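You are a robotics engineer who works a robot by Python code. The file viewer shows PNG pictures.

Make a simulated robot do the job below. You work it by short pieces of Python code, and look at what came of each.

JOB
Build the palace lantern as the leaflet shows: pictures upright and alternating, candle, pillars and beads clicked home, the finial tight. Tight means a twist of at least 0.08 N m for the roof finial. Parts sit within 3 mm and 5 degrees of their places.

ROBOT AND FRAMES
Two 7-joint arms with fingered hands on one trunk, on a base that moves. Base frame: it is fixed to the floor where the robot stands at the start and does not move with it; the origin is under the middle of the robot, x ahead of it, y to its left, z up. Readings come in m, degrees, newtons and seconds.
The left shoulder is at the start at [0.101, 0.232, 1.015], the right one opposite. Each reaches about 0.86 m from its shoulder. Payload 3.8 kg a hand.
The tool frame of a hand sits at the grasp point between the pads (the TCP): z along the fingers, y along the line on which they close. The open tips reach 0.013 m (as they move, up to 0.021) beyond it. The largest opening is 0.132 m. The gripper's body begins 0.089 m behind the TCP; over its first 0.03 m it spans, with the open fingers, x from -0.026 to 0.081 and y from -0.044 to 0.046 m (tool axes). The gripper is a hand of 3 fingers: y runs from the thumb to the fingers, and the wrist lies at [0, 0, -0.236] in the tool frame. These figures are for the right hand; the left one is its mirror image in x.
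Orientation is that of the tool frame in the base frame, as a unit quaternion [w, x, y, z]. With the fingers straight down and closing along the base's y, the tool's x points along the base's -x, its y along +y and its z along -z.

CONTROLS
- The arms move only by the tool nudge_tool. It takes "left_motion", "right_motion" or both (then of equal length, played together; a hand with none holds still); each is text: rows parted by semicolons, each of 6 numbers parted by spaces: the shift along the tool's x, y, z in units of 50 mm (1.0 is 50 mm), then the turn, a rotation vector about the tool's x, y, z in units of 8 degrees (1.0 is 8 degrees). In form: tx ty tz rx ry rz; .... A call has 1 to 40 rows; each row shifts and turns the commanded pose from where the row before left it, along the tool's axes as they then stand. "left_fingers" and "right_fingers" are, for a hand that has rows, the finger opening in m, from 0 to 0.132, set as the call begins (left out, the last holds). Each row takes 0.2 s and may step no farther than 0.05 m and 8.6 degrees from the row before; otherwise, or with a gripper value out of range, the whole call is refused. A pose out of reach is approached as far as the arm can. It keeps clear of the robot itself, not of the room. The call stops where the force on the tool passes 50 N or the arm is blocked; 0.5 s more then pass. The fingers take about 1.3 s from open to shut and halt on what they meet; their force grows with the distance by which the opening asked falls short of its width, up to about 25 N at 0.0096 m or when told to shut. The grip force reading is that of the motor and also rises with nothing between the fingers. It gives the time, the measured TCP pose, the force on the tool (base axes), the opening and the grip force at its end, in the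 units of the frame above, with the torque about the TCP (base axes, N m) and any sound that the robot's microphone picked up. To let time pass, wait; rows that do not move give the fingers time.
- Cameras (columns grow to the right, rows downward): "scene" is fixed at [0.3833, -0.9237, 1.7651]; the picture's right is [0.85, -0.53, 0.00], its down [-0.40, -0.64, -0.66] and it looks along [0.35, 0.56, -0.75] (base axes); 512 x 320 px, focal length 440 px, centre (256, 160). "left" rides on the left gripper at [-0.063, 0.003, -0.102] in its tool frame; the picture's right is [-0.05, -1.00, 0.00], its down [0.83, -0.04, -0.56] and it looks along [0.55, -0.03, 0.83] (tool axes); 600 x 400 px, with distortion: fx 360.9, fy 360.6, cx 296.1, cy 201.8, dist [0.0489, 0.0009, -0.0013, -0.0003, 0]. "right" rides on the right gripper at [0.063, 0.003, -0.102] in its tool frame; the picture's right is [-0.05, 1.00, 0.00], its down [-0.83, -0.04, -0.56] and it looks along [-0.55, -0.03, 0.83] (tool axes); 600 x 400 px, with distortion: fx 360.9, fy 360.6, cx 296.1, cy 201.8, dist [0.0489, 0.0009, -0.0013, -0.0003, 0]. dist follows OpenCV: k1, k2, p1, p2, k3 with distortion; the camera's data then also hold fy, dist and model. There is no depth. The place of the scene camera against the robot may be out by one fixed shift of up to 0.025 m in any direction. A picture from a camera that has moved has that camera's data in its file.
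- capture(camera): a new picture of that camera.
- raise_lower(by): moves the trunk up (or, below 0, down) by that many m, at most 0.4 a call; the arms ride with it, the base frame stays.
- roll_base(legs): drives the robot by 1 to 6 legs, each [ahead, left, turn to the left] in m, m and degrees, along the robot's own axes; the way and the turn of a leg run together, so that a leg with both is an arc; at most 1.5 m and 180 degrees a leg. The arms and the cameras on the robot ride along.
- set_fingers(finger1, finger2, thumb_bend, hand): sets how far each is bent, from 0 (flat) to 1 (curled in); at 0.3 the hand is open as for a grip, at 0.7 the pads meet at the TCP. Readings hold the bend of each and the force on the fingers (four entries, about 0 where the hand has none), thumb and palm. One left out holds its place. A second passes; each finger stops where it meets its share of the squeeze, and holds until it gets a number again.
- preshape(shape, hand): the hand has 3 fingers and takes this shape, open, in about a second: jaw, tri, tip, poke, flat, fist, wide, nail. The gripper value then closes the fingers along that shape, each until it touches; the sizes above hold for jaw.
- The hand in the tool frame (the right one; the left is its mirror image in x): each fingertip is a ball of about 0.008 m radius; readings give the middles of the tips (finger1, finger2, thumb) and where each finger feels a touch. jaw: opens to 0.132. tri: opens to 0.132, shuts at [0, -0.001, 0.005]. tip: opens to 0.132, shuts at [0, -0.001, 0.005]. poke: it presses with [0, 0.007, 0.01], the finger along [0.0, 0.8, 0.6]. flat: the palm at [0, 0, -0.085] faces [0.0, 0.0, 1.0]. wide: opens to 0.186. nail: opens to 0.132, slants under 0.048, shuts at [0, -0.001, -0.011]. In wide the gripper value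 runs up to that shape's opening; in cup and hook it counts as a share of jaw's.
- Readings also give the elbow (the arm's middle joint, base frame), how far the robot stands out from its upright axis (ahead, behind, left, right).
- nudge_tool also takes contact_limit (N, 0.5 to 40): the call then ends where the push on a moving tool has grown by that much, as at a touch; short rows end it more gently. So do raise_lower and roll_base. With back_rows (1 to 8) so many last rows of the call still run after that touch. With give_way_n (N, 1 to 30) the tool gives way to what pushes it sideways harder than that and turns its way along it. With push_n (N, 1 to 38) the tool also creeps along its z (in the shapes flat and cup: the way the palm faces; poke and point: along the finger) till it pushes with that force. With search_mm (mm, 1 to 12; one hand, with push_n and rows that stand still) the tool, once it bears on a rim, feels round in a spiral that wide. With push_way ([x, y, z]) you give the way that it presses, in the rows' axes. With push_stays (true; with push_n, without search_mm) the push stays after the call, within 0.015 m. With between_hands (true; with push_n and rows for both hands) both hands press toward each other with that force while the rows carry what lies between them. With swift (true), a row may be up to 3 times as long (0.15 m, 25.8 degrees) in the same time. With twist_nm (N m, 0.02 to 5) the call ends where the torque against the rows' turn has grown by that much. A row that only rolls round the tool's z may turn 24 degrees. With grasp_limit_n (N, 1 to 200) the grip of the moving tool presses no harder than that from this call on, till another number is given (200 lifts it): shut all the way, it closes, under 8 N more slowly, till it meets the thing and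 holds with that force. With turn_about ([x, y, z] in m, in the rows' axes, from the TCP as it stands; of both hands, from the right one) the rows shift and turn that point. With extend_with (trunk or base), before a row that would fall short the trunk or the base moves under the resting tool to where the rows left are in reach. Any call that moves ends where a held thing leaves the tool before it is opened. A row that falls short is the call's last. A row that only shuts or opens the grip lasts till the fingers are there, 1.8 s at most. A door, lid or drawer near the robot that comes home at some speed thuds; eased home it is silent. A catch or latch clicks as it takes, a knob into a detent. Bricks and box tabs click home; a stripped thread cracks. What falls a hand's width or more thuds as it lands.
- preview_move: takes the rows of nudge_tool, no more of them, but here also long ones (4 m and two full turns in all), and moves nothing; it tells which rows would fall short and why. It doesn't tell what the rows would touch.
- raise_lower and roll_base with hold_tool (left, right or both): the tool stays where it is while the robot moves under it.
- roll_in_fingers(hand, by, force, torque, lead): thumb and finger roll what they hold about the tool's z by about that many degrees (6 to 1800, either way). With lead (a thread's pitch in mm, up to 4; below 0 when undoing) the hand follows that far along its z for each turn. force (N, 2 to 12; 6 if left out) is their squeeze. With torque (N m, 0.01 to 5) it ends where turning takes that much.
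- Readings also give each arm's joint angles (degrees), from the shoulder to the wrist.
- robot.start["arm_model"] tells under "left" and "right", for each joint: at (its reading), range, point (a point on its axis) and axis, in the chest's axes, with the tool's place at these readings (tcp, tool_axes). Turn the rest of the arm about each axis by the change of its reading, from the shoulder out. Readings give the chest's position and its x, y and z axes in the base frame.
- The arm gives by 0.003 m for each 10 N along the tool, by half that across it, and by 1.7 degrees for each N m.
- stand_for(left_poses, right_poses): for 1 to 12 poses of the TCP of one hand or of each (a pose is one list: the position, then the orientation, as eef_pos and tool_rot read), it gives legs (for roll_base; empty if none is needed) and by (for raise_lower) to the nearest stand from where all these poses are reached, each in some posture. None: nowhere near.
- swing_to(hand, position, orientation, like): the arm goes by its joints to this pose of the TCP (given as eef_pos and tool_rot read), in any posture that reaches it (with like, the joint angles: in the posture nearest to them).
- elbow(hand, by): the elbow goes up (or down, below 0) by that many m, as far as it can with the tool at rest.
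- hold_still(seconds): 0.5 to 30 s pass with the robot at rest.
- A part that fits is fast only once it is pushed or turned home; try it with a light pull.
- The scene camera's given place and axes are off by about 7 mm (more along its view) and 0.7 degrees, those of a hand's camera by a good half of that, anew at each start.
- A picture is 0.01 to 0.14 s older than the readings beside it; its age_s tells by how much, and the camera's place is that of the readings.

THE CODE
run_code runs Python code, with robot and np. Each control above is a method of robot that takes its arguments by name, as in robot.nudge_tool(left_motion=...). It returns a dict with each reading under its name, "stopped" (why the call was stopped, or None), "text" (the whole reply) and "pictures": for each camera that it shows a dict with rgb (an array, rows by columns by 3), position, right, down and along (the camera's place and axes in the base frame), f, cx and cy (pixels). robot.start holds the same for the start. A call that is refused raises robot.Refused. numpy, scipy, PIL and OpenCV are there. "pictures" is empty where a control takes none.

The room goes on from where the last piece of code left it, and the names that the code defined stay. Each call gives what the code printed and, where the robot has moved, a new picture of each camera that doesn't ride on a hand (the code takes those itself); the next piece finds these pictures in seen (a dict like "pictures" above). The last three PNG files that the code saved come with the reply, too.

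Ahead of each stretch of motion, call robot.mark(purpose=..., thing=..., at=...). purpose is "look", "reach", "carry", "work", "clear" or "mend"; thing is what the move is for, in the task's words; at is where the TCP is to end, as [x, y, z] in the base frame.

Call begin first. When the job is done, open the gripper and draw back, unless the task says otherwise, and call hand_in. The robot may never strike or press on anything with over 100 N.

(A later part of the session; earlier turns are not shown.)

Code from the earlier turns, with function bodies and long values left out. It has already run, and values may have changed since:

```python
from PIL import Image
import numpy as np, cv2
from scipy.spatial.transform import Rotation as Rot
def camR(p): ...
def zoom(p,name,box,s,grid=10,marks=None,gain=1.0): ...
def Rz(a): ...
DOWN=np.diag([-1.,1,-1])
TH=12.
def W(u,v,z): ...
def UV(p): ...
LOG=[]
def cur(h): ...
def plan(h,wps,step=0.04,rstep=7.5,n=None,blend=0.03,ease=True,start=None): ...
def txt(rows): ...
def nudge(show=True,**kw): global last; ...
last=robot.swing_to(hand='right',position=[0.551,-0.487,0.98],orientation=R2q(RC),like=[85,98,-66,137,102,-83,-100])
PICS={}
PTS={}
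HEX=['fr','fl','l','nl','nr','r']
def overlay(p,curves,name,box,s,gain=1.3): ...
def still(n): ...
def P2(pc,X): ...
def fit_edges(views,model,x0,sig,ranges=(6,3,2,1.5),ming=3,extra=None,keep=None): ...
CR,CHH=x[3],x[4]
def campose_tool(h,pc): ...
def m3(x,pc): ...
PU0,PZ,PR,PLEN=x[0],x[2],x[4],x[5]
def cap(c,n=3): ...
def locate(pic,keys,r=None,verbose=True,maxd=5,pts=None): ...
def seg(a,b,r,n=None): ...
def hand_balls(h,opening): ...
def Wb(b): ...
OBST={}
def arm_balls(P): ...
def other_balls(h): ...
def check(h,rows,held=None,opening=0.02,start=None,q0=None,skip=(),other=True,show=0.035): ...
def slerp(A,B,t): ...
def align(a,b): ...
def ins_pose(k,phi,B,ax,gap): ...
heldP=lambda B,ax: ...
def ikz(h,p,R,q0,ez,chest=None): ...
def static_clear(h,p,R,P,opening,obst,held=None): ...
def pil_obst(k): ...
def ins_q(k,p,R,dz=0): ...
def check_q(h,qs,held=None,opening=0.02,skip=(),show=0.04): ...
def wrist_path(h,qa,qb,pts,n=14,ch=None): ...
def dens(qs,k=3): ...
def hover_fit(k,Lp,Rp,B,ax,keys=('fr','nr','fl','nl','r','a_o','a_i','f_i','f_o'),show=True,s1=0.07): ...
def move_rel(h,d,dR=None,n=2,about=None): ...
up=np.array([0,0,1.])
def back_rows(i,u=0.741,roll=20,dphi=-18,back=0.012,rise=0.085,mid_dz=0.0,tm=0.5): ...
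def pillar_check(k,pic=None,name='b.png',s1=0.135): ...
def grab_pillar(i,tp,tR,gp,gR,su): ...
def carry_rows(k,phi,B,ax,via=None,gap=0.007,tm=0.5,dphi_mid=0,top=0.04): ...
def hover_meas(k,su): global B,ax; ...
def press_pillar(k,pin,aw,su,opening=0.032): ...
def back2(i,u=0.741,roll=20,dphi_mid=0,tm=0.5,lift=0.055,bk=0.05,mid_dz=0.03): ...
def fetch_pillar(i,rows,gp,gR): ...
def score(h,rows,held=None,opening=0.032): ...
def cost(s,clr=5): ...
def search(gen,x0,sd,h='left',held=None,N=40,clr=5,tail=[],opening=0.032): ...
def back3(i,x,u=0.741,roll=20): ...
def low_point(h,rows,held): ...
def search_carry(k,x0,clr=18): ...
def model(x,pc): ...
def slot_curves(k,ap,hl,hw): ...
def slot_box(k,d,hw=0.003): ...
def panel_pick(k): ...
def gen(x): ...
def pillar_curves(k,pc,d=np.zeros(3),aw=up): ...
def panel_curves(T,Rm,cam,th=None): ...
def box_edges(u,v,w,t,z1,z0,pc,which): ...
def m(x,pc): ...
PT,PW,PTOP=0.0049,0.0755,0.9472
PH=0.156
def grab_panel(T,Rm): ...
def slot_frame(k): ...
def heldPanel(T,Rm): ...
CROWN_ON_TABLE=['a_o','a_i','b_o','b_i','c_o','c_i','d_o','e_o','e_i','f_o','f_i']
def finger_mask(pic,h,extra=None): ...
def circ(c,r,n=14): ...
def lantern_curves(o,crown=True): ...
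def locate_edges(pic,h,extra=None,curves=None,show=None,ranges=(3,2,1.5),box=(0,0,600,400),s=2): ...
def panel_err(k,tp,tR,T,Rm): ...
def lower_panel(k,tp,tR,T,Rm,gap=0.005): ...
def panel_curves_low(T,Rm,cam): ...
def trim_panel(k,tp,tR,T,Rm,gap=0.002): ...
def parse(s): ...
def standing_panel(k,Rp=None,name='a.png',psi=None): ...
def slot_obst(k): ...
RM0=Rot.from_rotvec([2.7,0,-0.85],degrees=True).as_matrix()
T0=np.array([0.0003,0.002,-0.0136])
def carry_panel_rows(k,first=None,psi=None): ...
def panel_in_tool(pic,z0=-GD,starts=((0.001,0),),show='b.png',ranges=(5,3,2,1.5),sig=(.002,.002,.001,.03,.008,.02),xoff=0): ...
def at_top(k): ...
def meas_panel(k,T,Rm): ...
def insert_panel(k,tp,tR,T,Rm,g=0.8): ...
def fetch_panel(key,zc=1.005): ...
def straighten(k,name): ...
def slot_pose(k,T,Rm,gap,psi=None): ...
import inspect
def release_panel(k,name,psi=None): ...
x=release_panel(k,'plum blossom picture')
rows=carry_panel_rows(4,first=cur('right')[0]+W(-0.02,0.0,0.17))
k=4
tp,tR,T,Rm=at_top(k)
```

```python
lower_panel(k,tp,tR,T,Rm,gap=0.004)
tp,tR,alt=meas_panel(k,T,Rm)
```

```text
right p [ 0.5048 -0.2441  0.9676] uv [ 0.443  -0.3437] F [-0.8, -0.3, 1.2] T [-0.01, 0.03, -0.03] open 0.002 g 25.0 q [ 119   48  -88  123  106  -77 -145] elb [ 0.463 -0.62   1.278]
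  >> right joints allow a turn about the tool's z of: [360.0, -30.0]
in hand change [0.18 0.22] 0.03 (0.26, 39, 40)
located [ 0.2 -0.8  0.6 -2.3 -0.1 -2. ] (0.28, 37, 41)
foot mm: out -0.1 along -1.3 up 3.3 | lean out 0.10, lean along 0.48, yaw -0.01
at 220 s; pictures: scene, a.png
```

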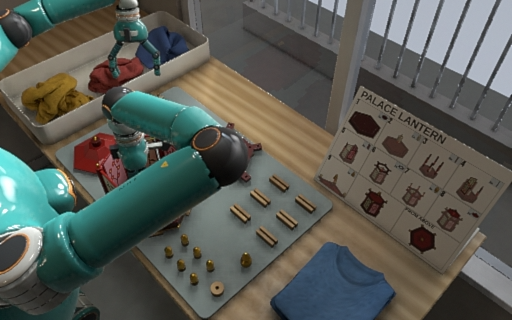

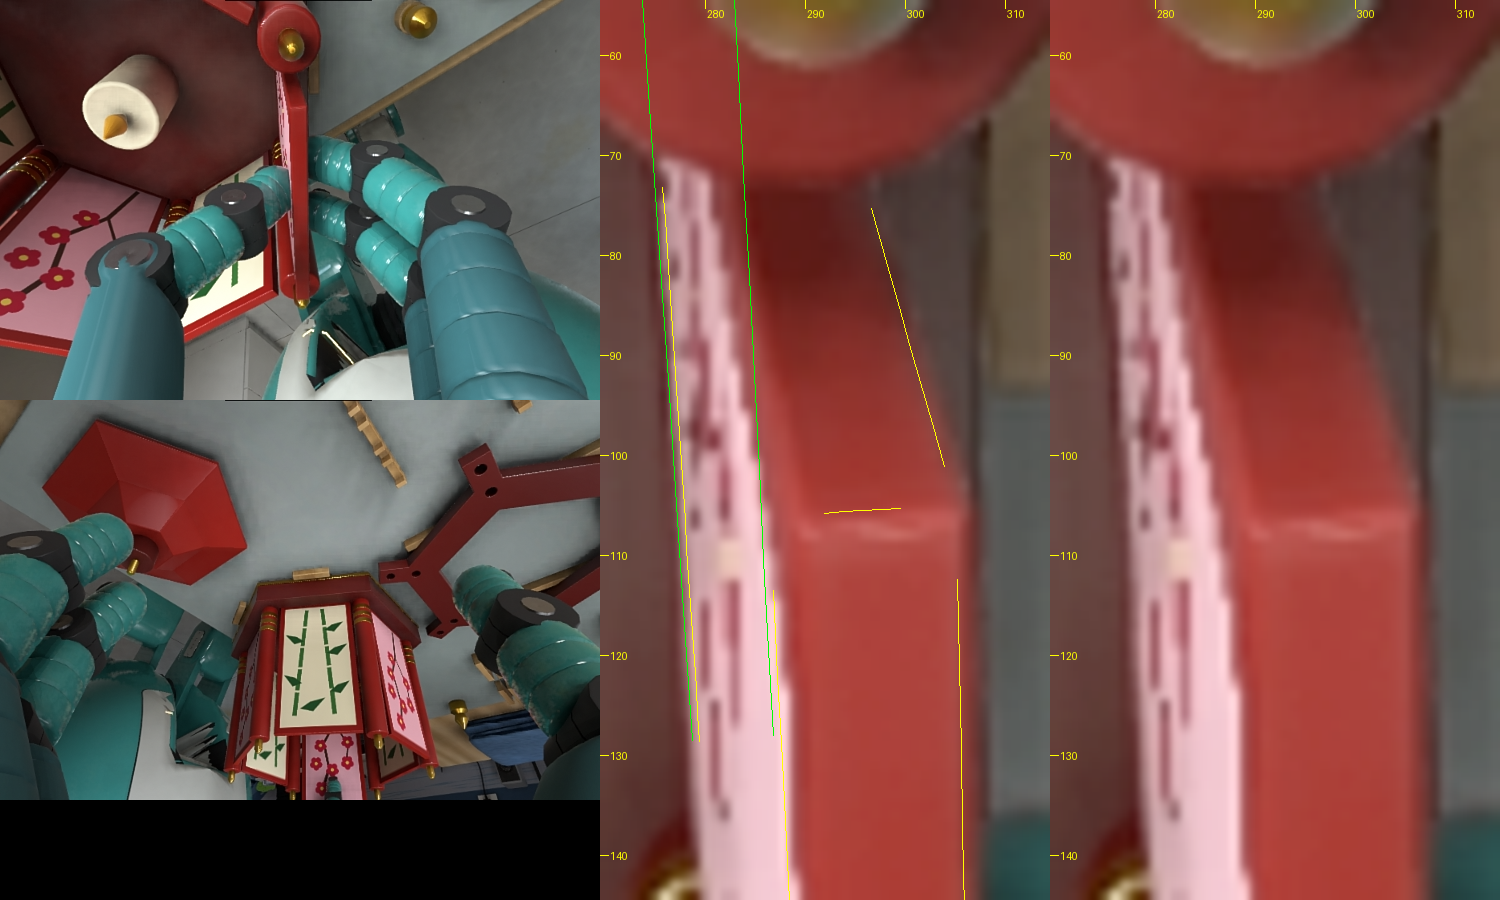

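```python
depth=insert_panel(k,tp,tR,T,Rm,0.7)
print(cur('right')[0][2])
```

```text
STOPPED stopped in row 7 (right hand): the force on the tool changed by as much as was asked; the commanded pose now lies on the row's line, as far along as the tool got
right p [ 0.5069 -0.2443  0.9474] uv [ 0.445  -0.3444] F [-0.4, -0.8, 0.5] T [0.01, -0.02, 0.01] open 0.0019 g 24.8 q [ 116   47  -90  123  103  -76 -144] elb [ 0.466 -0.618  1.263]
  >> right joints allow a turn about the tool's z of: [360.0, -30.0] | stopped in row 7 (right hand): the force on the tool changed by as much as was asked; the commanded pose now lies on the row's line, as far along as the tool got
depth mm 16.9
0.9474
at 222 s; pictures: scene
```

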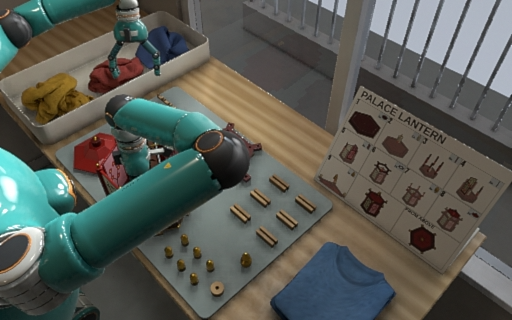

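```python
x=release_panel(k,'plum blossom picture'); print(x)
print({k_:UV(v).round(4) for k_,v in PTS.items()})
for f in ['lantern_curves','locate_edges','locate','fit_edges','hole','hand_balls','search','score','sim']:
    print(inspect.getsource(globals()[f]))
```

```text
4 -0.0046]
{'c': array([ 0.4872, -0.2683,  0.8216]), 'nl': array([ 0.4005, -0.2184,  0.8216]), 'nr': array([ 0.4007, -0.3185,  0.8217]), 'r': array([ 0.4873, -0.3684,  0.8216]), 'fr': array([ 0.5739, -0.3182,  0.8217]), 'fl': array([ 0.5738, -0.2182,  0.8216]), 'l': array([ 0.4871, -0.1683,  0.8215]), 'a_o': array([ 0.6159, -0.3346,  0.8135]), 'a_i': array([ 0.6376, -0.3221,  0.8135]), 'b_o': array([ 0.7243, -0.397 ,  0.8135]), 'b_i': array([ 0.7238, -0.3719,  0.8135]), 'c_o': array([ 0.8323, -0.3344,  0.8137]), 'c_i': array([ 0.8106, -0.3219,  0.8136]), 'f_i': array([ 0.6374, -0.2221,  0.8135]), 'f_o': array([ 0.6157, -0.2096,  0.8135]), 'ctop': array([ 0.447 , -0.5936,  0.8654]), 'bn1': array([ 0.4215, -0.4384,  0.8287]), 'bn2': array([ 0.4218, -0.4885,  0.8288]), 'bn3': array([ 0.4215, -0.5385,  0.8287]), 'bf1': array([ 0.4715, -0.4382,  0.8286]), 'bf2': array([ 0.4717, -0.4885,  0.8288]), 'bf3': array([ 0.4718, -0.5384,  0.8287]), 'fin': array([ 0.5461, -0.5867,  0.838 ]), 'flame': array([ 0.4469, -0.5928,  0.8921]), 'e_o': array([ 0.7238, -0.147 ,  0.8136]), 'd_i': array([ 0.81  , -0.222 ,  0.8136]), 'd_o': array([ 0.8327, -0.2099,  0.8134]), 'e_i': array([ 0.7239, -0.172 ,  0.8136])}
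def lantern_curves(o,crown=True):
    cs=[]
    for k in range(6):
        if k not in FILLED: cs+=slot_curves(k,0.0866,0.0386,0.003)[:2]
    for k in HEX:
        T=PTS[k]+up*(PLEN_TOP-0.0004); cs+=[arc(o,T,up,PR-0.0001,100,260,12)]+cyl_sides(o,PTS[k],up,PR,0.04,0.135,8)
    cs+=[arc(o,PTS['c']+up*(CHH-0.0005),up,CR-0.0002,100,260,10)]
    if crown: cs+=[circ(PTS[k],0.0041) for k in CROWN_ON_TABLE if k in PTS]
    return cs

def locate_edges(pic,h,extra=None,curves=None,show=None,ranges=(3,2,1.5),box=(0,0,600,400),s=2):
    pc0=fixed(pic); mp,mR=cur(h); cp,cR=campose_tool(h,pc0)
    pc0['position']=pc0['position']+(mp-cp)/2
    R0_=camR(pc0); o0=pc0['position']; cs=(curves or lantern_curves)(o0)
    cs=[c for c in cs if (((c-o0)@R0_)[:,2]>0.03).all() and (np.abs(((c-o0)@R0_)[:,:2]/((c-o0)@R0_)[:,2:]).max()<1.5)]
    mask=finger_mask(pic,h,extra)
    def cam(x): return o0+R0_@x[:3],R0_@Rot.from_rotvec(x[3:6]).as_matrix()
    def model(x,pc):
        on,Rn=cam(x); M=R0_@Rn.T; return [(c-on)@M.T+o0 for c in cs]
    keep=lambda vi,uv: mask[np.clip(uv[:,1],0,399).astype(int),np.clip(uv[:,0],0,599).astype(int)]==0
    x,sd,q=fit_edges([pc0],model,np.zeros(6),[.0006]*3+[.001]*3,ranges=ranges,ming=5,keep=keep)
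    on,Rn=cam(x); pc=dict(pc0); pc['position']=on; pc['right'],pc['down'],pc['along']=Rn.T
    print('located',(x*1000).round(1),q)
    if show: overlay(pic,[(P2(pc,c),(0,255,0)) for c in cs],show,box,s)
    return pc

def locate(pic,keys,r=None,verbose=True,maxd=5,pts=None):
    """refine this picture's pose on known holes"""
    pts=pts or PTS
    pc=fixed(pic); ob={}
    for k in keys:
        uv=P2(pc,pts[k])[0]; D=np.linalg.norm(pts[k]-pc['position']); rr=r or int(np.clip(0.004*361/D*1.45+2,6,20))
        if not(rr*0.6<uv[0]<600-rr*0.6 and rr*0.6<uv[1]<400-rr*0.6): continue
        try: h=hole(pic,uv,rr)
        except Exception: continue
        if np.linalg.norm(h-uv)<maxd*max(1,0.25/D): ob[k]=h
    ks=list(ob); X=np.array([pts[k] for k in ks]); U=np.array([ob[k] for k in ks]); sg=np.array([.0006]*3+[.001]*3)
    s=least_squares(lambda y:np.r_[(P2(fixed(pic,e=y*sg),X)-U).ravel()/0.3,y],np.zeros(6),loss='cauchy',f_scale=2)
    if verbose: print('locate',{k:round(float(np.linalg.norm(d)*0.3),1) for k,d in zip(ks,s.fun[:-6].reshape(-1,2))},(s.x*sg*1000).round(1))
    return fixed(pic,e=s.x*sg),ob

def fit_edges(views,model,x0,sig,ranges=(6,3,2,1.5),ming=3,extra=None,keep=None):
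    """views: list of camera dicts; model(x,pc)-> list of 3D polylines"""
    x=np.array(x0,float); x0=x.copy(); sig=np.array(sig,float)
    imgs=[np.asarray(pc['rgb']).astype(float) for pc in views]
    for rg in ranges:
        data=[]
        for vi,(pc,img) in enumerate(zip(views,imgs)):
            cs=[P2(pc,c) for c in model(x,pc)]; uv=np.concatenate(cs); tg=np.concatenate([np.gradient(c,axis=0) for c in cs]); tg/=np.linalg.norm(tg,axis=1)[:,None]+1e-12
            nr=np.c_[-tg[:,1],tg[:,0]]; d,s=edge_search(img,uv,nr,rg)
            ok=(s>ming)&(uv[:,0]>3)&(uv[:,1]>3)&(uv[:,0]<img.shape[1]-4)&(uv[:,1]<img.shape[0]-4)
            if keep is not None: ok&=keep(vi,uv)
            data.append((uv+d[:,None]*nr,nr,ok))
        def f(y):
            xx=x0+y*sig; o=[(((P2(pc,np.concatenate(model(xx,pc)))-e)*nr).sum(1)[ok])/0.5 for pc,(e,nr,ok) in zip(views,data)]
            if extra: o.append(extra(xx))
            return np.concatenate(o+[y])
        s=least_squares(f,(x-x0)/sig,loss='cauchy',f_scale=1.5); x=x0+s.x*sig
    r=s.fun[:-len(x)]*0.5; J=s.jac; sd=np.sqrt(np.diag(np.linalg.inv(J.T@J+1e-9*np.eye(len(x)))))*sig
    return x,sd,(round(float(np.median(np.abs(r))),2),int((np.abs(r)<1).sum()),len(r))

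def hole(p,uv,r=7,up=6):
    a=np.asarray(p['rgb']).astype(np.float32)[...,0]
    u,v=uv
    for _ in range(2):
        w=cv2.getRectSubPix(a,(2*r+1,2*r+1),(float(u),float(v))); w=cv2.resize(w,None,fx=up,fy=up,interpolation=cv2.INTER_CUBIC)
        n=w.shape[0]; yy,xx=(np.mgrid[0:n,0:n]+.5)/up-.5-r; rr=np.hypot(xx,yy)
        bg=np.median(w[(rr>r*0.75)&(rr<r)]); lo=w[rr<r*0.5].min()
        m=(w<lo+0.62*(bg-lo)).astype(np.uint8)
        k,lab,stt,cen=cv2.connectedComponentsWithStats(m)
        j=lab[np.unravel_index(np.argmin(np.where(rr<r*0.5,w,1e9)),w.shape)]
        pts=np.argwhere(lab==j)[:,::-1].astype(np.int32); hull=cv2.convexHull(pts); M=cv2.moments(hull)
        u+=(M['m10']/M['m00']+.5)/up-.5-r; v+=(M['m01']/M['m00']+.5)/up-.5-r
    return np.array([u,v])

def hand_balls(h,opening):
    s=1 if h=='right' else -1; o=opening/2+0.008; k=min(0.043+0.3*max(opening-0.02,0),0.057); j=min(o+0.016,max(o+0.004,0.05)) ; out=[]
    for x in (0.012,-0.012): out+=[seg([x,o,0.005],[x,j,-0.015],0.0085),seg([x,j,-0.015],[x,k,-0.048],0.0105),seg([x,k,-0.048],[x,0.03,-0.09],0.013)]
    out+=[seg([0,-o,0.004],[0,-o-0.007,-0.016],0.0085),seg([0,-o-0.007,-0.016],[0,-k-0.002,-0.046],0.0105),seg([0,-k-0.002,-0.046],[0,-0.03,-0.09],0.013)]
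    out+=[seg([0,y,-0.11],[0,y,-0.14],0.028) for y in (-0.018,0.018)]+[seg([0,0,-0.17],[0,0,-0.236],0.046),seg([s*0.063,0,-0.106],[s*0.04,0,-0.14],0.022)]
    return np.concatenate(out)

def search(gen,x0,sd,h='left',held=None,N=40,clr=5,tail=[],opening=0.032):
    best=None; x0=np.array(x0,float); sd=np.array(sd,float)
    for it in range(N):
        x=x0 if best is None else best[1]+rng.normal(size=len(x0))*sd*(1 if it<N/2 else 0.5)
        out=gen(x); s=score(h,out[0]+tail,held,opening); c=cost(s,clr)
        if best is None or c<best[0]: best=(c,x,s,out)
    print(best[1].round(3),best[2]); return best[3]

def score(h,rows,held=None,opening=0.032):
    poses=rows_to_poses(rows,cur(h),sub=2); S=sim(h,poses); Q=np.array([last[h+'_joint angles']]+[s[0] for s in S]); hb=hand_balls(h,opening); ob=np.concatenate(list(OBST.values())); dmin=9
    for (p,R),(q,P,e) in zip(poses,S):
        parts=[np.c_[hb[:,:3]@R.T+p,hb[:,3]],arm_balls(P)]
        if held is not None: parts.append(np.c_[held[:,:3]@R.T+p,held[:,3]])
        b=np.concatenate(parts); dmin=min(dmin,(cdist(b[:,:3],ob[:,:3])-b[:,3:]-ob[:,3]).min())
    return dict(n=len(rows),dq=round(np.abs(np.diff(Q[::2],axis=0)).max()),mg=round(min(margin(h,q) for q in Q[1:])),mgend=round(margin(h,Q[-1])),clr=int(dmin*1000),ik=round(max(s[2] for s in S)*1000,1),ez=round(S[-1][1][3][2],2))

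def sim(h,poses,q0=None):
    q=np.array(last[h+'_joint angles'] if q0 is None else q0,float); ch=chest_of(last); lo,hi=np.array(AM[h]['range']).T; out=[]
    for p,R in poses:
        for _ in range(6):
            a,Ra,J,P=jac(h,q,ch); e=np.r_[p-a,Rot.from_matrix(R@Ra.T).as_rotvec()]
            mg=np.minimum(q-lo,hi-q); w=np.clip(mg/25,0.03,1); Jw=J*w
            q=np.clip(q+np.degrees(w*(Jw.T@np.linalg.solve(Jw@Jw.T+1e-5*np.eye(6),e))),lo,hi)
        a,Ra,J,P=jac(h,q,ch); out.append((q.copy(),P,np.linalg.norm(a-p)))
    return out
at 223 s; pictures: scene, a.png
```

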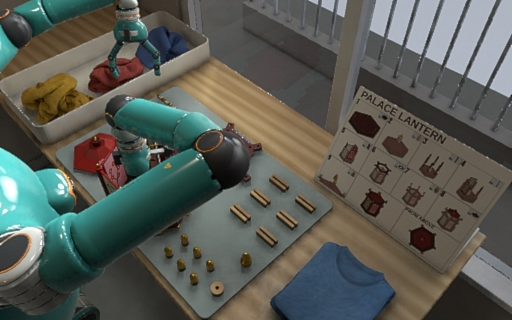

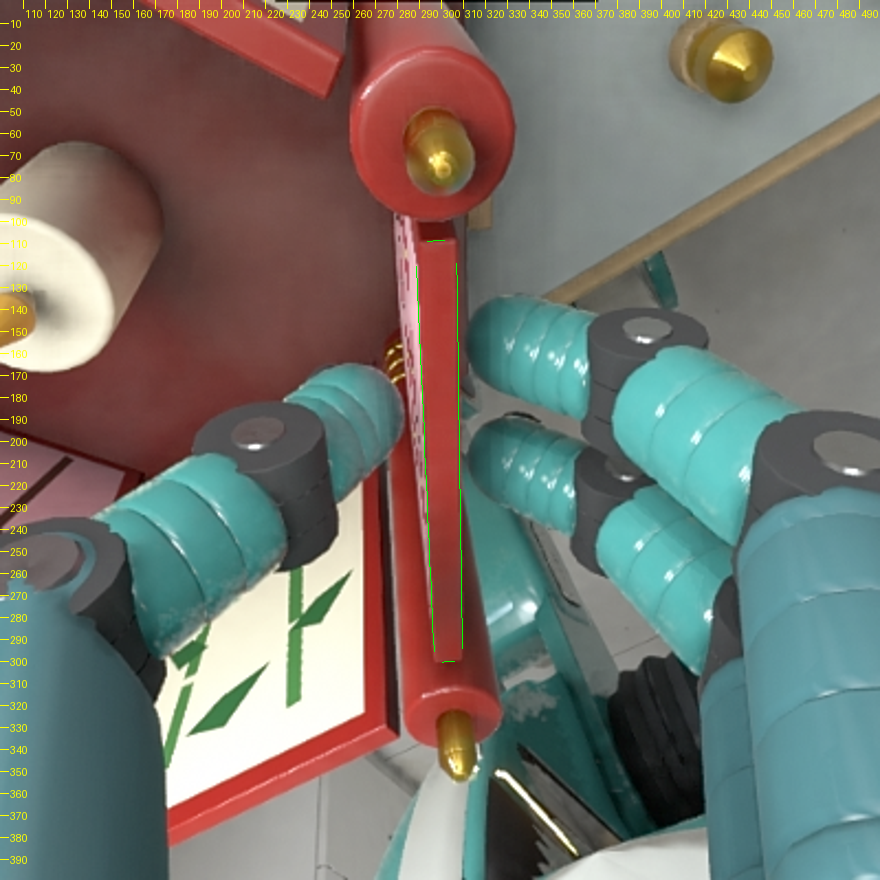

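```python
print(np.degrees(x[0]),x)
print({k_:(v['rgb'].shape,UV(np.array(v['position'])).round(2)) for k_,v in PICS.items()})
S=cap('scene',6)
zoom(S,(315,80,512,275),5,'a.png') if False else None
Image.fromarray(S['rgb']).crop((315,80,512,275)).resize((197*6,195*6),Image.BICUBIC).save('a.png')
```

```text
-0.027674497885309058 [-0.0005  0.0004  0.0004 -0.0046]
{'S0': ((320, 512, 3), array([ 0.18, -0.98,  1.77])), 'R0': ((400, 600, 3), array([ 0.22, -0.43,  1.2 ])), 'R1': ((400, 600, 3), array([ 0.42, -0.67,  1.2 ])), 'R3': ((400, 600, 3), array([ 0.41, -0.65,  1.08])), 'L2': ((400, 600, 3), array([ 0.55, -0.34,  1.17])), 'R4': ((400, 600, 3), array([ 0.42, -0.65,  0.95])), 'L3': ((400, 600, 3), array([ 0.83, -0.1 ,  1.06])), 'R6': ((400, 600, 3), array([ 0.47, -0.33,  0.99])), 'R8': ((400, 600, 3), array([ 0.5 , -0.6 ,  1.09])), 'L10': ((400, 600, 3), array([ 0.41, -0.3 ,  1.01])), 'R10': ((400, 600, 3), array([ 0.5 , -0.61,  1.08])), 'L20': ((400, 600, 3), array([ 0.43, -0.08,  1.  ])), 'L21': ((400, 600, 3), array([0.72, 0.06, 1.08])), 'R21': ((400, 600, 3), array([ 0.63, -0.53,  1.07]))}
at 223 s; pictures: a.png
```

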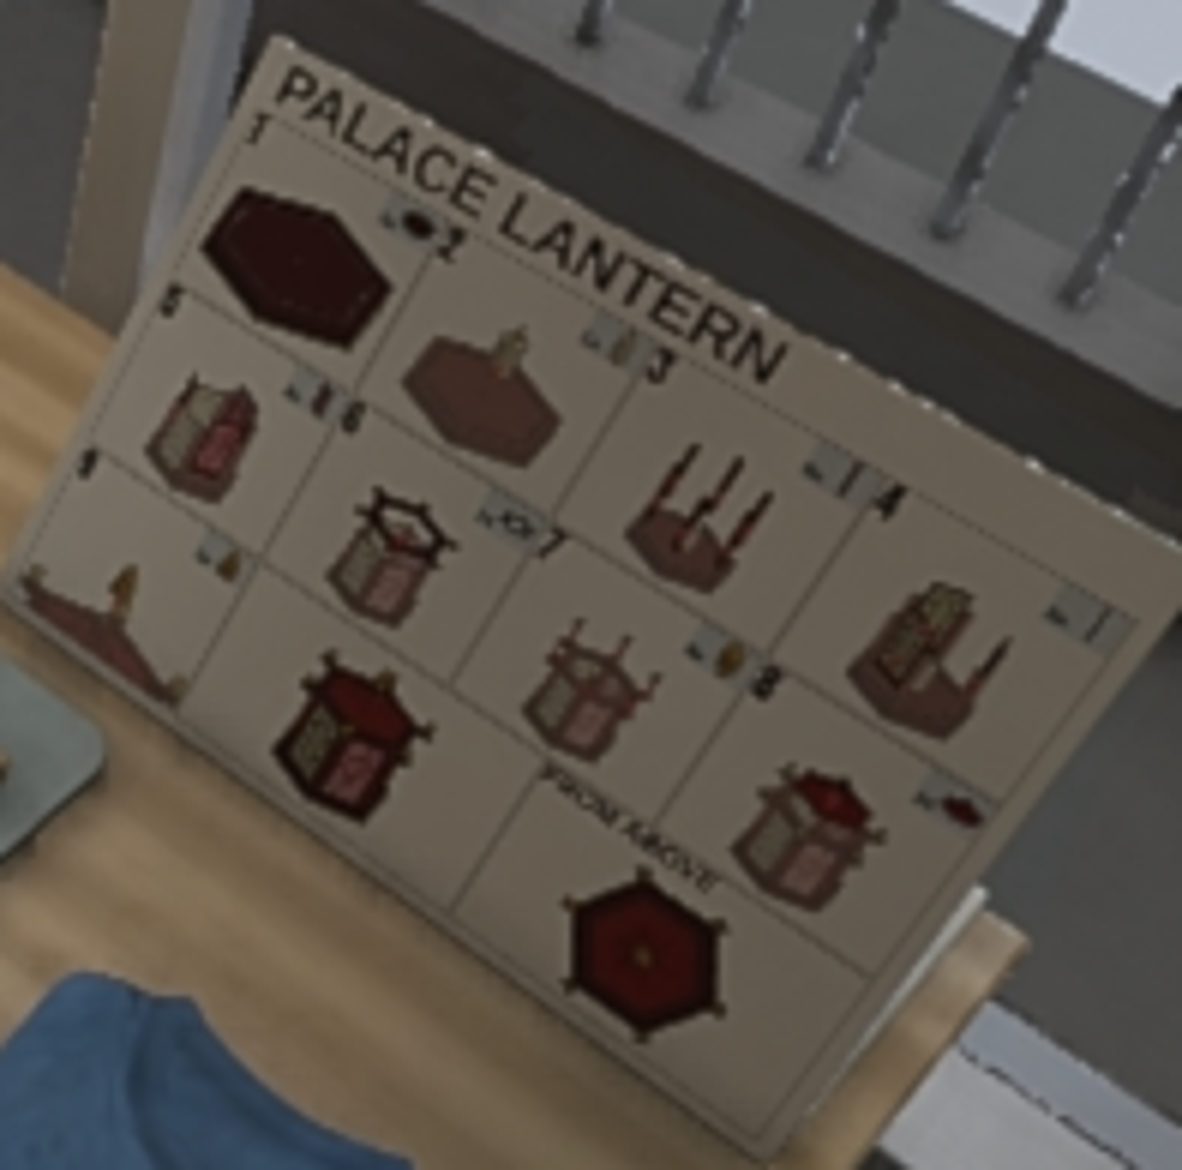

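```python
ims=[PICS[n]['rgb'] for n in ['L2','L3','R21','L21']]
im=Image.new('RGB',(1800,1200))
for i,a in enumerate(ims): im.paste(Image.fromarray(np.uint8(255*(np.asarray(a)/255.)**(1/1.2))).resize((900,600),Image.BICUBIC),((i%2)*900,(i//2)*600))
im.save('a.png')
print(PR,PT,PW,PH,CR,CHH,HEX,CROWN_ON_TABLE)
```

```text
0.008803313615348106 0.0049 0.0755 0.156 0.019057290945829676 0.059136698641050214 ['fr', 'fl', 'l', 'nl', 'nr', 'r'] ['a_o', 'a_i', 'b_o', 'b_i', 'c_o', 'c_i', 'd_o', 'e_o', 'e_i', 'f_o', 'f_i']
at 223 s; pictures: a.png
```

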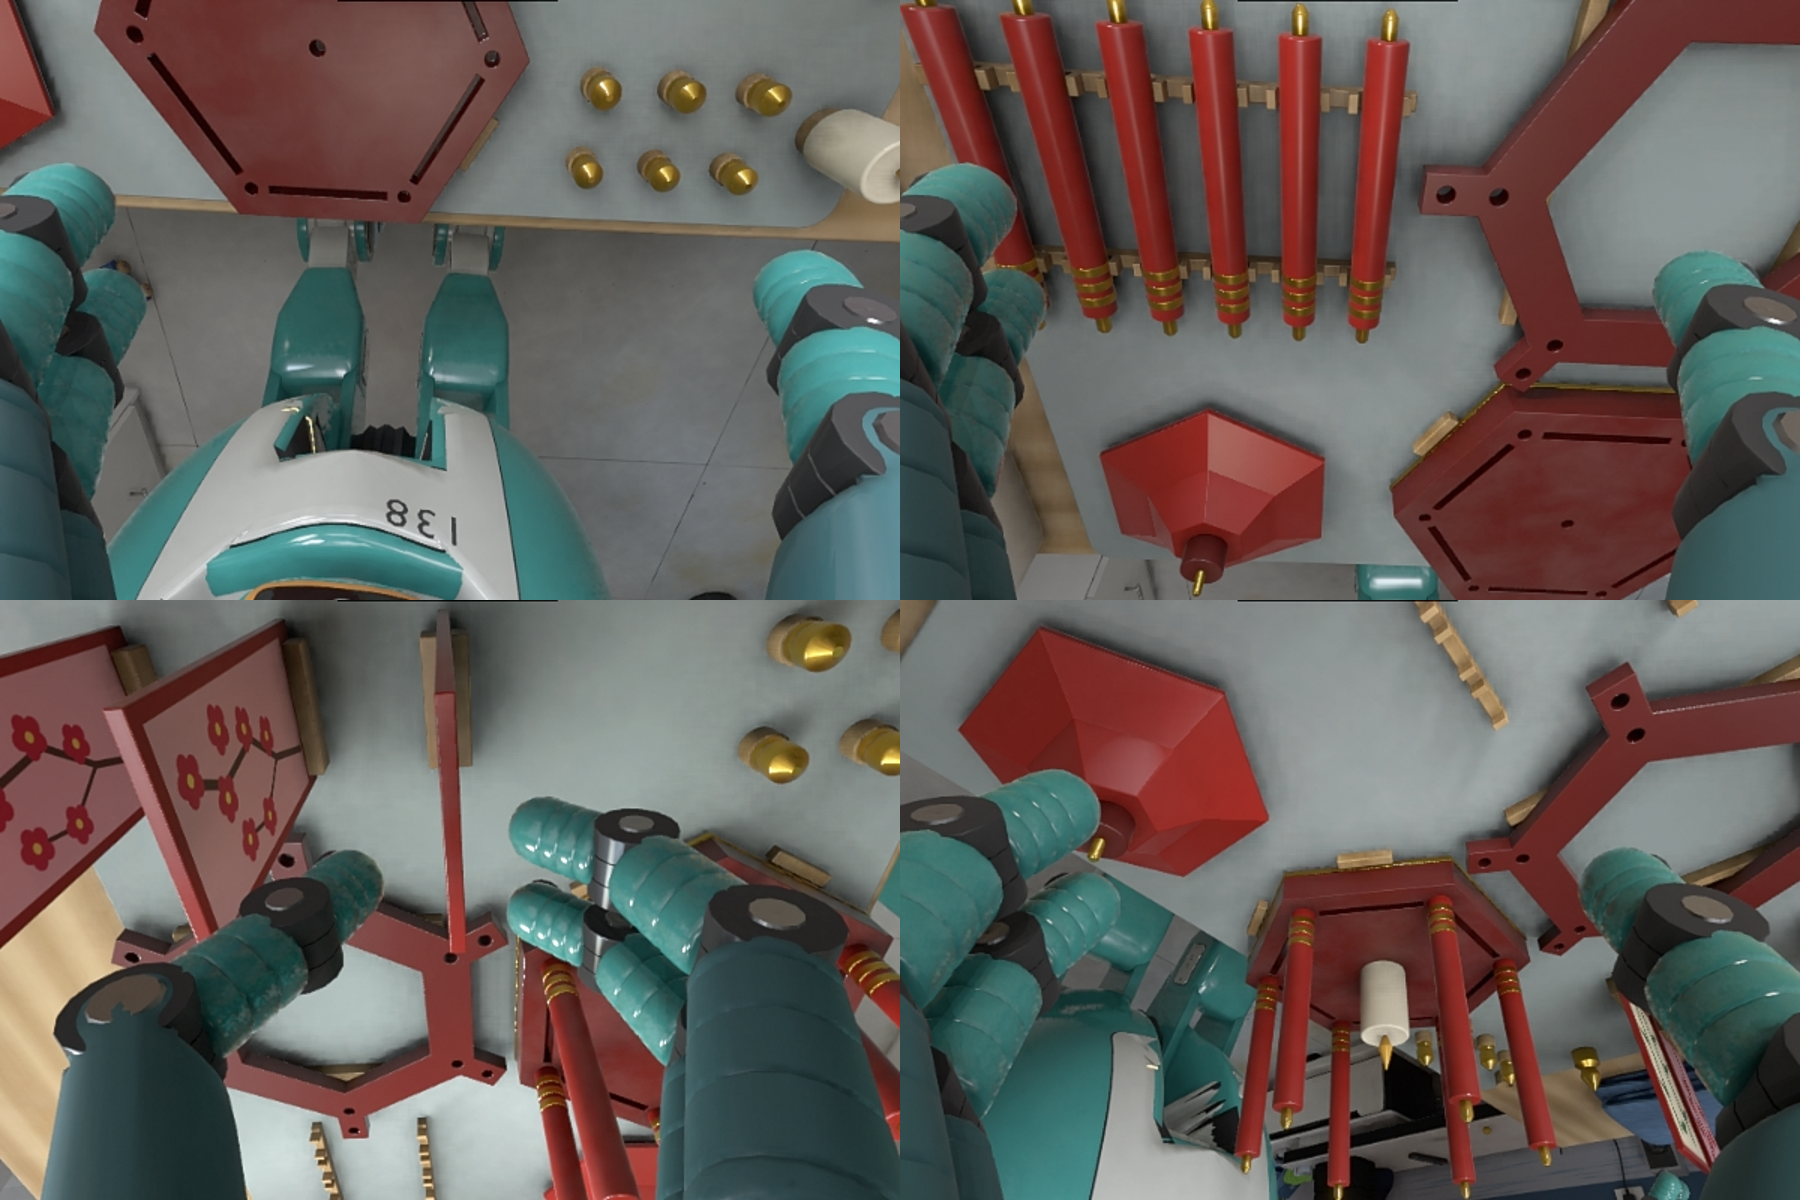

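```python
for i,(kw,r) in enumerate(LOG):
    if 'snap' in r['text'] or 'pop' in r['text']:
        print(i,{a:(b if len(str(b))<30 else str(b)[:30]) for a,b in kw.items()}); 
        t=r['text']; print('   ',' | '.join(l for l in t.split('\n') if any(w in l for w in ('heard','search','stopp','felt','push','sank')))[:500])
print(last['text'])
```

```text
5 {'right_motion': '0 0 0 0 0 0; 0 0 0 0 0 0; 0 0 ', 'push_n': 16, 'search_mm': 4}
    heard: snap | stopped in row 3 (right hand): it sank and bears again, or is held from two sides; the commanded pose is now the measured one
7 {'left_motion': '0.0234 -0.0554 0.1206 -0.2043 ', 'right_motion': '0.0000 0.0000 0.0000 0.0000 0.', 'left_fingers': 0.023, 'right_fingers': 0.1}
    heard: pop
10 {'right_motion': '0 0 0 0 0 0; 0 0 0 0 0 0; 0 0 ', 'push_n': 14}
    heard: snap
16 {'left_motion': '0 0 0 0 0 0; 0 0 0 0 0 0; 0 0 ', 'push_n': 12, 'search_mm': 3, 'push_way': [1, 0, 0]}
    heard: snap | stopped in row 3 (left hand): it sank and bears again, or is held from two sides; the commanded pose is now the measured one
23 {'left_motion': '0 0 0 0 0 0; 0 0 0 0 0 0; 0 0 ', 'push_n': 12, 'search_mm': 3, 'push_way': [1, 0, 0]}
    heard: snap | stopped in row 3 (left hand): it sank and bears again, or is held from two sides; the commanded pose is now the measured one
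30 {'left_motion': '0 0 0 0 0 0; 0 0 0 0 0 0; 0 0 ', 'push_n': 12, 'search_mm': 3, 'push_way': [1, 0, 0]}
    heard: snap | stopped in row 3 (left hand): it sank and bears again, or is held from two sides; the commanded pose is now the measured one
37 {'left_motion': '0 0 0 0 0 0; 0 0 0 0 0 0; 0 0 ', 'push_n': 12, 'search_mm': 3, 'push_way': [1, 0, 0]}
    heard: snap | stopped in row 3 (left hand): it sank and bears again, or is held from two sides; the commanded pose is now the measured one
44 {'left_motion': '0 0 0 0 0 0; 0 0 0 0 0 0; 0 0 ', 'push_n': 12, 'search_mm': 3, 'push_way': [1, 0, 0]}
    heard: snap | stopped in row 3 (left hand): it sank and bears again, or is held from two sides; the commanded pose is now the measured one
51 {'left_motion': '0 0 0 0 0 0; 0 0 0 0 0 0; 0 0 ', 'push_n': 12, 'search_mm': 3, 'push_way': [1, 0, 0]}
    heard: snap | stopped in row 3 (left hand): it sank and bears again, or is held from two sides; the commanded pose is now the measured one
time_s: 223.4
left_eef_pos: [0.6456, 0.1276, 1.0011]
left_tool_rot: [-0.121, -0.495, 0.858, -0.069]
left_contact_force: [-0.5, -0.5, 0.3]
left_mean force: [-0.2, -0.14, -0.19]
left_wrist_torque: [-0.04, 0.0, -0.01]
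left_opening: 0.0988
left_grasp_force: 0.1
left_shape: jaw
left_bend: [0.4, 0.4, 0.41]
left_finger forces: [0.0, 0.0, 0.0, 0.0, 0.0, 0.1]
left_fingertips: [[-0.0113, 0.058, 0.0046], [0.0123, 0.0583, 0.0058], [0.0004, -0.0592, 0.0033]]
left_joint angles: [89.4, 61.6, -54.7, 67.9, -78.4, 105.6, -12.9]
left_elbow: [0.3916, 0.2236, 1.1702]
right_eef_pos: [0.507, -0.2443, 0.9471]
right_tool_rot: [0.033, 0.989, -0.147, -0.011]
right_contact_force: [0.8, 0.3, -0.5]
right_mean force: [-0.31, 0.01, 0.34]
right_wrist_torque: [-0.03, 0.01, 0.0]
right_opening: 0.0107
right_grasp_force: 0.1
right_shape: jaw
right_bend: [0.67, 0.67, 0.67]
right_finger forces: [0.1, 0.0, 0.1, 0.0, 0.0, 0.0]
right_fingertips: [[0.0113, 0.0136, 0.0049], [-0.0117, 0.0125, 0.0063], [-0.0001, -0.0143, 0.0029]]
right_joint angles: [116.5, 47.1, -89.6, 123.1, 103.0, -76.0, -143.9]
right_elbow: [0.5874, -0.5094, 1.2624]
right joints allow a turn about the tool's z of: [360.0, -30.0]
trunk travel left (down, up): [-0.45, 0.032]
robot x, y, heading: [0.1747, -0.2653, 12.2]
stands out: [0.643, 0.28, 0.501, 0.39]
chest position: [0.1845, -0.2634, 1.1537]
chest axes: [[0.9438, 0.2021, -0.2616], [-0.2094, 0.9778, 0.0], [0.2558, 0.0548, 0.9652]]
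at 223 s; pictures: none, as the robot has not moved
```

```python
ck=['a_i','b_i','c_i','d_i','e_i','f_i']; co=['a_o','b_o','c_o','d_o','e_o','f_o']
CC0=np.mean([PTS[k_] for k_ in ck+co],0); print(UV(CC0))
angs=[np.degrees(np.arctan2(*(PTS[k_]-CC0)[1::-1])) for k_ in ck+co]; print(np.round([(a-30)%60 for a in angs],2),[round(np.linalg.norm((PTS[k_]-CC0)[:2]),4) for k_ in ck+co])
CY0=12.0
def dirv(a): return np.array([np.cos(np.radians(a)),np.sin(np.radians(a)),0])
GR=Rz(CY0+30)@DOWN; gpc=CC0+dirv(CY0+120)*0.0814+dirv(CY0+30)*0.005; gpc[2]=0.8125
def crown_balls(c,R=np.eye(3),yaw=CY0):
    o=[]
    for i in range(6):
        a,b=dirv(yaw+30+60*i),dirv(yaw+90+60*i)
        for r in (0.082,0.094,0.106): o.append(seg(c+R@(a*r-up*0.006),c+R@(b*r-up*0.006),0.0065))
        o.append(seg(c+R@(a*0.11-up*0.006),c+R@(a*0.128-up*0.006),0.011))
    return np.concatenate(o)
OBST['crownT']=crown_balls(CC0)
for b in ['bn1','bn2','bn3','bf1','bf2','bf3']: OBST[b]=seg(PTS[b]-up*0.009,PTS[b]-up*0.03,0.009)
OBST['fin']=seg(PTS['fin']-up*0.01,PTS['fin']-up*0.035,0.013)
pL,RL=cur('left'); pR,RR=cur('right')
hl=gpc+up*0.045
wl=[(W(0.69,-0.16,0.95),slerp(RL,GR,0.85)),(hl+up*0.03,GR),(hl,GR)]
RB=Rz(TH+90)@DOWN; hb_=PTS['bf1']+up*0.035
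wr=[(pR+up*0.045,RR),(W(0.46,-0.425,1.0),slerp(RR,RB,0.6)),(hb_+up*0.07,RB),(hb_,RB)]
rl=plan('left',wl); rr=plan('right',wr,blend=0.02); n=max(len(rl),len(rr)); rl=plan('left',wl,n=n); rr=plan('right',wr,blend=0.02,n=n)
check('left',rl+[np.array([0,0,0.9,0,0,0])],opening=0.056); check('right',rr+[np.array([0,0,0.85,0,0,0])],opening=0.028)
print(robot.preview_move(left_motion=txt(rl+[np.array([0,0,0.9,0,0,0])]),right_motion=txt(rr+[np.array([0,0,0.85,0,0,0])]))['text'][:300])
```

```text
[ 0.724  -0.272   0.8136]
[12.06 11.87 12.07 12.16 12.07 12.03 12.05 12.14 12.07 11.76 12.09 12.04] [np.float64(0.0999), np.float64(0.0999), np.float64(0.1), np.float64(0.0995), np.float64(0.1), np.float64(0.1), np.float64(0.1249), np.float64(0.1249), np.float64(0.125), np.float64(0.1252), np.float64(0.125), np.float64(0.125)]
13 rows; clear mm: {'hand-crownT': (10, 13), 'hand-table': (5, 13)} | q [  83.   33.  -62.   67. -107.   88.  -11.] elb [0.473 0.008 1.07 ] ikerr 0.0
13 rows; clear mm: {'hand-Pr': (14, 4), 'hand-Pnr': (28, 1), 'hand-S4': (10, 1), 'hand-bn1': (4, 13), 'hand-bn2': (23, 13), 'hand-bf1': (4, 13), 'hand-bf2': (26, 13), 'hand-table': (14, 13)} | q [ 103.   59. -104.  126.   80.  -62.  -89.] elb [ 0.446 -0.699  1.202] ikerr 0.0
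every row is in reach
left fingertips at the last pose, as now bent (base frame): [[0.685, -0.001, 0.807], [0.667, -0.017, 0.807], [0.755, -0.096, 0.808]]
right fingertips at the last pose, as now bent (base frame): [[0.542, -0.346, 0.815], [0.537, -0.322, 0.814], [0.566, -0.328, 0.816]]
at 223 s; pictures: scene
```

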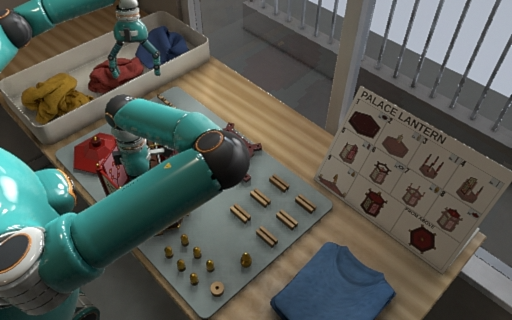

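```python
RB=Rz(TH+135)@DOWN
wr=[(pR+up*0.045,RR),(W(0.46,-0.425,1.0),slerp(RR,RB,0.6)),(hb_+up*0.07,RB),(hb_,RB)]
rl=plan('left',wl); rr=plan('right',wr,blend=0.02); n=max(len(rl),len(rr)); rl=plan('left',wl,n=n); rr=plan('right',wr,blend=0.02,n=n)
check('right',rr+[np.array([0,0,0.85,0,0,0])],opening=0.028)
s=score('right',rr,opening=0.028); print(s); assert s['clr']>=5
robot.mark(purpose='reach',thing='crown',at=gpc.tolist())
r=nudge(left_motion=still(1)+'; '+txt(rl),right_motion=still(1)+'; '+txt(rr),left_fingers=0.056,right_fingers=0.028)
Lp=cap('left',5); Rp=cap('right',5); PICS['L30']=Lp; PICS['R30']=Rp
Image.fromarray(Lp['rgb']).resize((1200,800),Image.BICUBIC).save('a.png'); Image.fromarray(Rp['rgb']).resize((1200,800),Image.BICUBIC).save('b.png')
```

```text
9 rows; clear mm: {'hand-Pr': (16, 3), 'hand-Pnr': (28, 1), 'hand-S5': (27, 6), 'hand-S4': (10, 2), 'hand-bn1': (7, 9), 'hand-bn2': (18, 9), 'hand-bf1': (4, 9), 'hand-bf2': (7, 9), 'hand-table': (14, 9), 'hand-base': (32, 9)} | q [ 100.   59. -100.  126.   79.  -65. -135.] elb [ 0.443 -0.706  1.189] ikerr 0.0
{'n': 8, 'dq': 8, 'mg': 14, 'mgend': 15, 'clr': 10, 'ik': np.float64(0.0), 'ez': np.float64(1.22)}
left p [ 0.7158 -0.0524  0.8556] uv [ 0.6893 -0.2001] F [0.7, 0.0, 0.0] T [-0.02, -0.01, 0.02] open 0.0554 g 0.0 q [  89   35  -67   68 -100   88  -10] elb [0.48  0.01  1.109]
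right p [ 0.5522 -0.3332  0.8628] uv [ 0.4709 -0.4407] F [-0.6, 0.9, 0.3] T [0.01, -0.02, 0.02] open 0.0288 g 0.0 q [ 103   62  -97  129   84  -68 -137] elb [ 0.435 -0.713  1.209]
  >> left joints allow a turn about the tool's z of: [160.0, -180.0] | right joints allow a turn about the tool's z of: [310.0, -30.0]
at 227 s; pictures: scene, a.png, b.png
```

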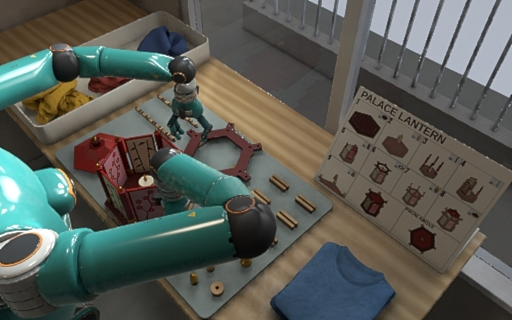

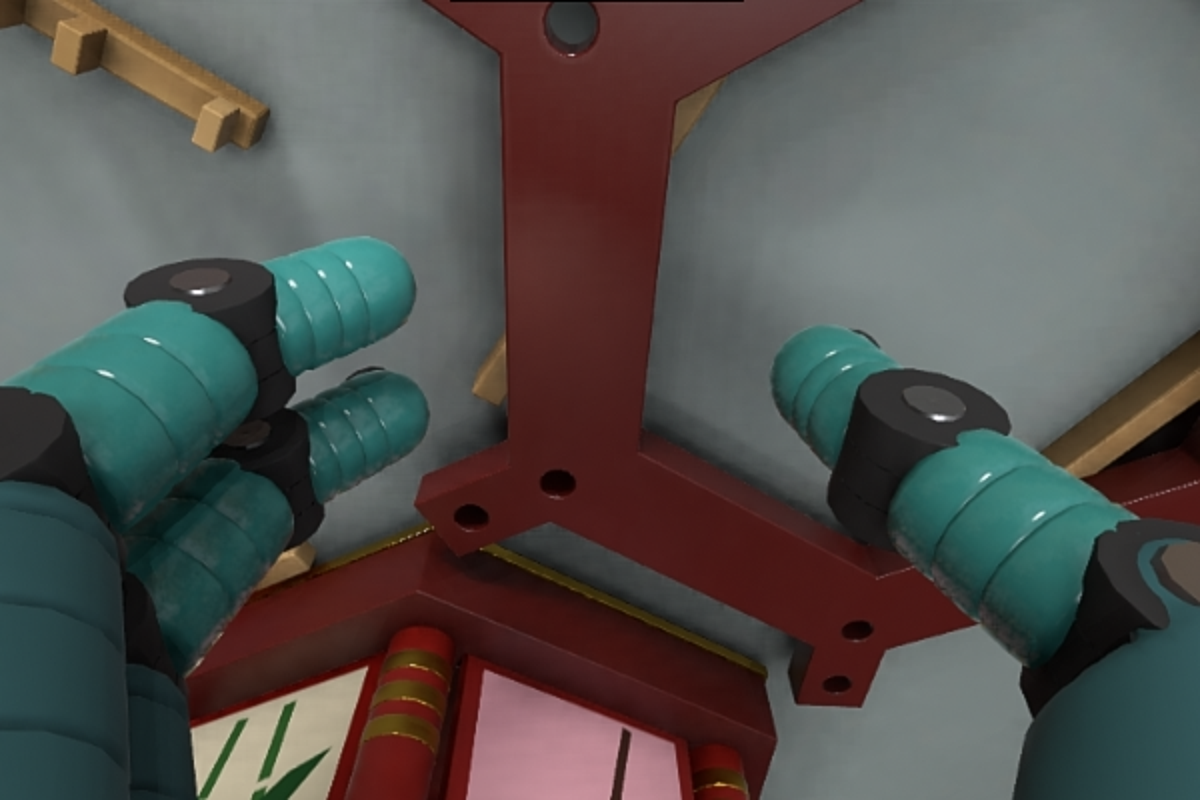

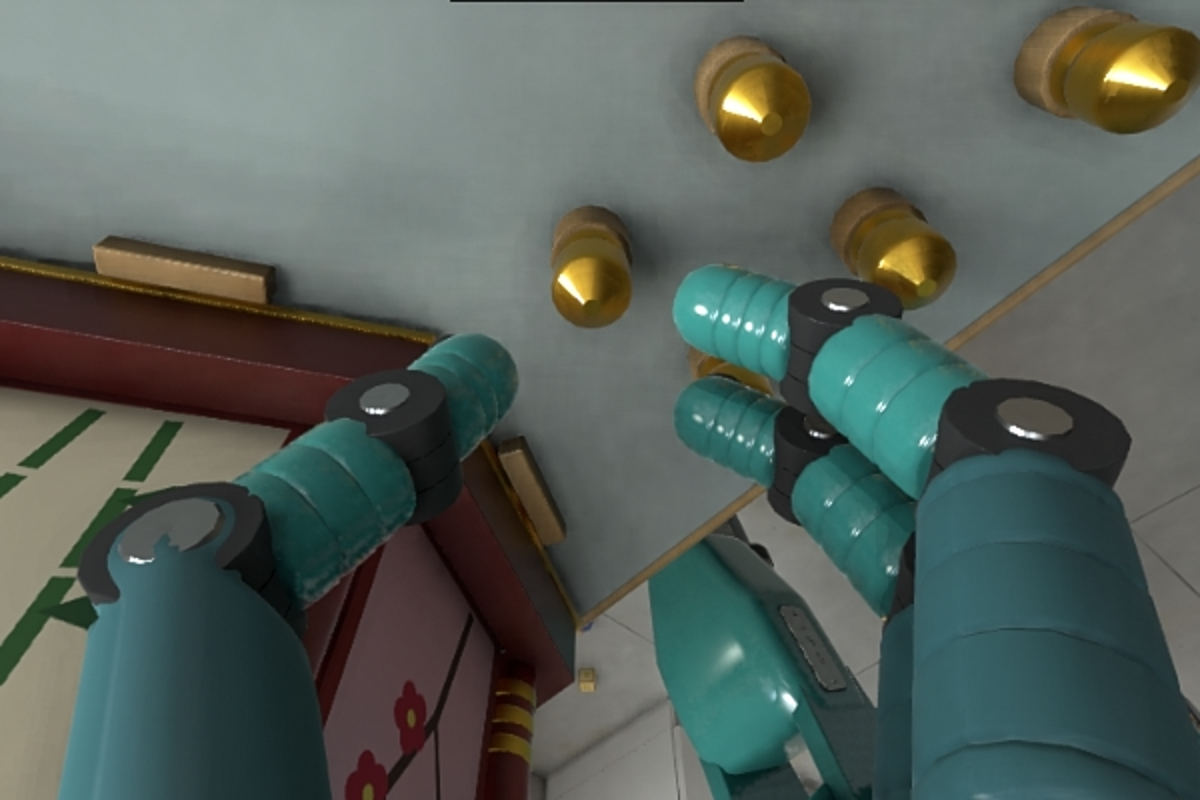

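```python
CG=dict(ri=0.075,ro=0.113,w=0.010,L=0.137,t=0.012,rh=0.0042)
def crown_curves(c,R,g=CG,n=12,holes=True):
    """c: centre of top face; R: axes with x toward an arm, z up"""
    o=[]; L=np.linspace
    for i in range(6):
        a,b=dirv(60*i),dirv(60*i+60); ta=dirv(60*i+90); tb=dirv(60*i+150)
        o.append(L(a*g['ri']*0.92+b*g['ri']*0.08,a*g['ri']*0.08+b*g['ri']*0.92,n))
        o.append(L(a*g['ro']*0.84+b*g['ro']*0.16,a*g['ro']*0.16+b*g['ro']*0.84,n))
        for s in (1,-1): o.append(L(a*(g['ro']-0.002)+s*ta*g['w'],a*(g['L']-0.003)+s*ta*g['w'],4))
        o.append(L(a*g['L']-ta*g['w']*0.7,a*g['L']+ta*g['w']*0.7,4))
        if holes:
            for r in (0.1,0.125): o.append(a*r+g['rh']*np.array([dirv(x) for x in L(0,360,13)]))
    return [c+x@R.T for x in o]
pcL,ob=locate(Lp,['e_i','f_i','f_o','a_i','a_o'])
mask=finger_mask(Lp,'left'); keep=lambda vi,uv: mask[np.clip(uv[:,1],0,399).astype(int),np.clip(uv[:,0],0,599).astype(int)]==0
R0c=Rz(12.05+30)
def visible(cs,pc):
    Rm_=camR(pc); o=np.array(pc['position']); return [c for c in cs if (((c-o)@Rm_)[:,2]>0.03).all() and (np.abs(((c-o)@Rm_)[:,:2]/((c-o)@Rm_)[:,2:]).max()<1.3)]
def vis_idx(cs,pc):
    Rm_=camR(pc); o=np.array(pc['position']); return [i for i,c in enumerate(cs) if (((c-o)@Rm_)[:,2]>0.03).all() and (np.abs(((c-o)@Rm_)[:,:2]/((c-o)@Rm_)[:,2:]).max()<1.3)]
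idx=vis_idx(crown_curves(CC0,R0c),pcL)
def m(x,pc):
    cs=crown_curves(CC0,R0c,dict(ri=x[0],ro=x[1],w=x[2],L=x[3],rh=x[4])); return [cs[i] for i in idx]
x,sd,q=fit_edges([pcL],m,[0.075,0.113,0.010,0.137,0.0042],[.003]*5,ranges=(6,3,2,1.5),keep=keep); print(x,sd,q)
CG.update(ri=x[0],ro=x[1],w=x[2],L=x[3],rh=x[4])
low=crown_curves(CC0-up*0.012,R0c,holes=False)
overlay(Lp,[(P2(pcL,c),(0,255,0)) for c in m(x,pcL)]+[(P2(pcL,c),(255,255,0)) for c in visible(low,pcL)],'a.png',(150,0,550,400),3,gain=1.6)
zoom(Rp,'b.png',(260,0,600,180),5)
print('true tool L',UV(campose_tool('left',pcL)[0]),UV(cur('left')[0]))
```

```text
locate {'f_i': 0.1, 'f_o': 0.3, 'a_i': 0.1, 'a_o': 0.1} [ 0.4  0.3  0.9  0.  -0.  -0.2]
[0.0781 0.114  0.0103 0.1361 0.0043] [0.0001 0.0001 0.0001 0.0002 0.0001] (0.21, 121, 140)
true tool L [ 0.6893 -0.1999  0.8557] [ 0.6893 -0.2001  0.8556]
at 227 s; pictures: a.png, b.png
```

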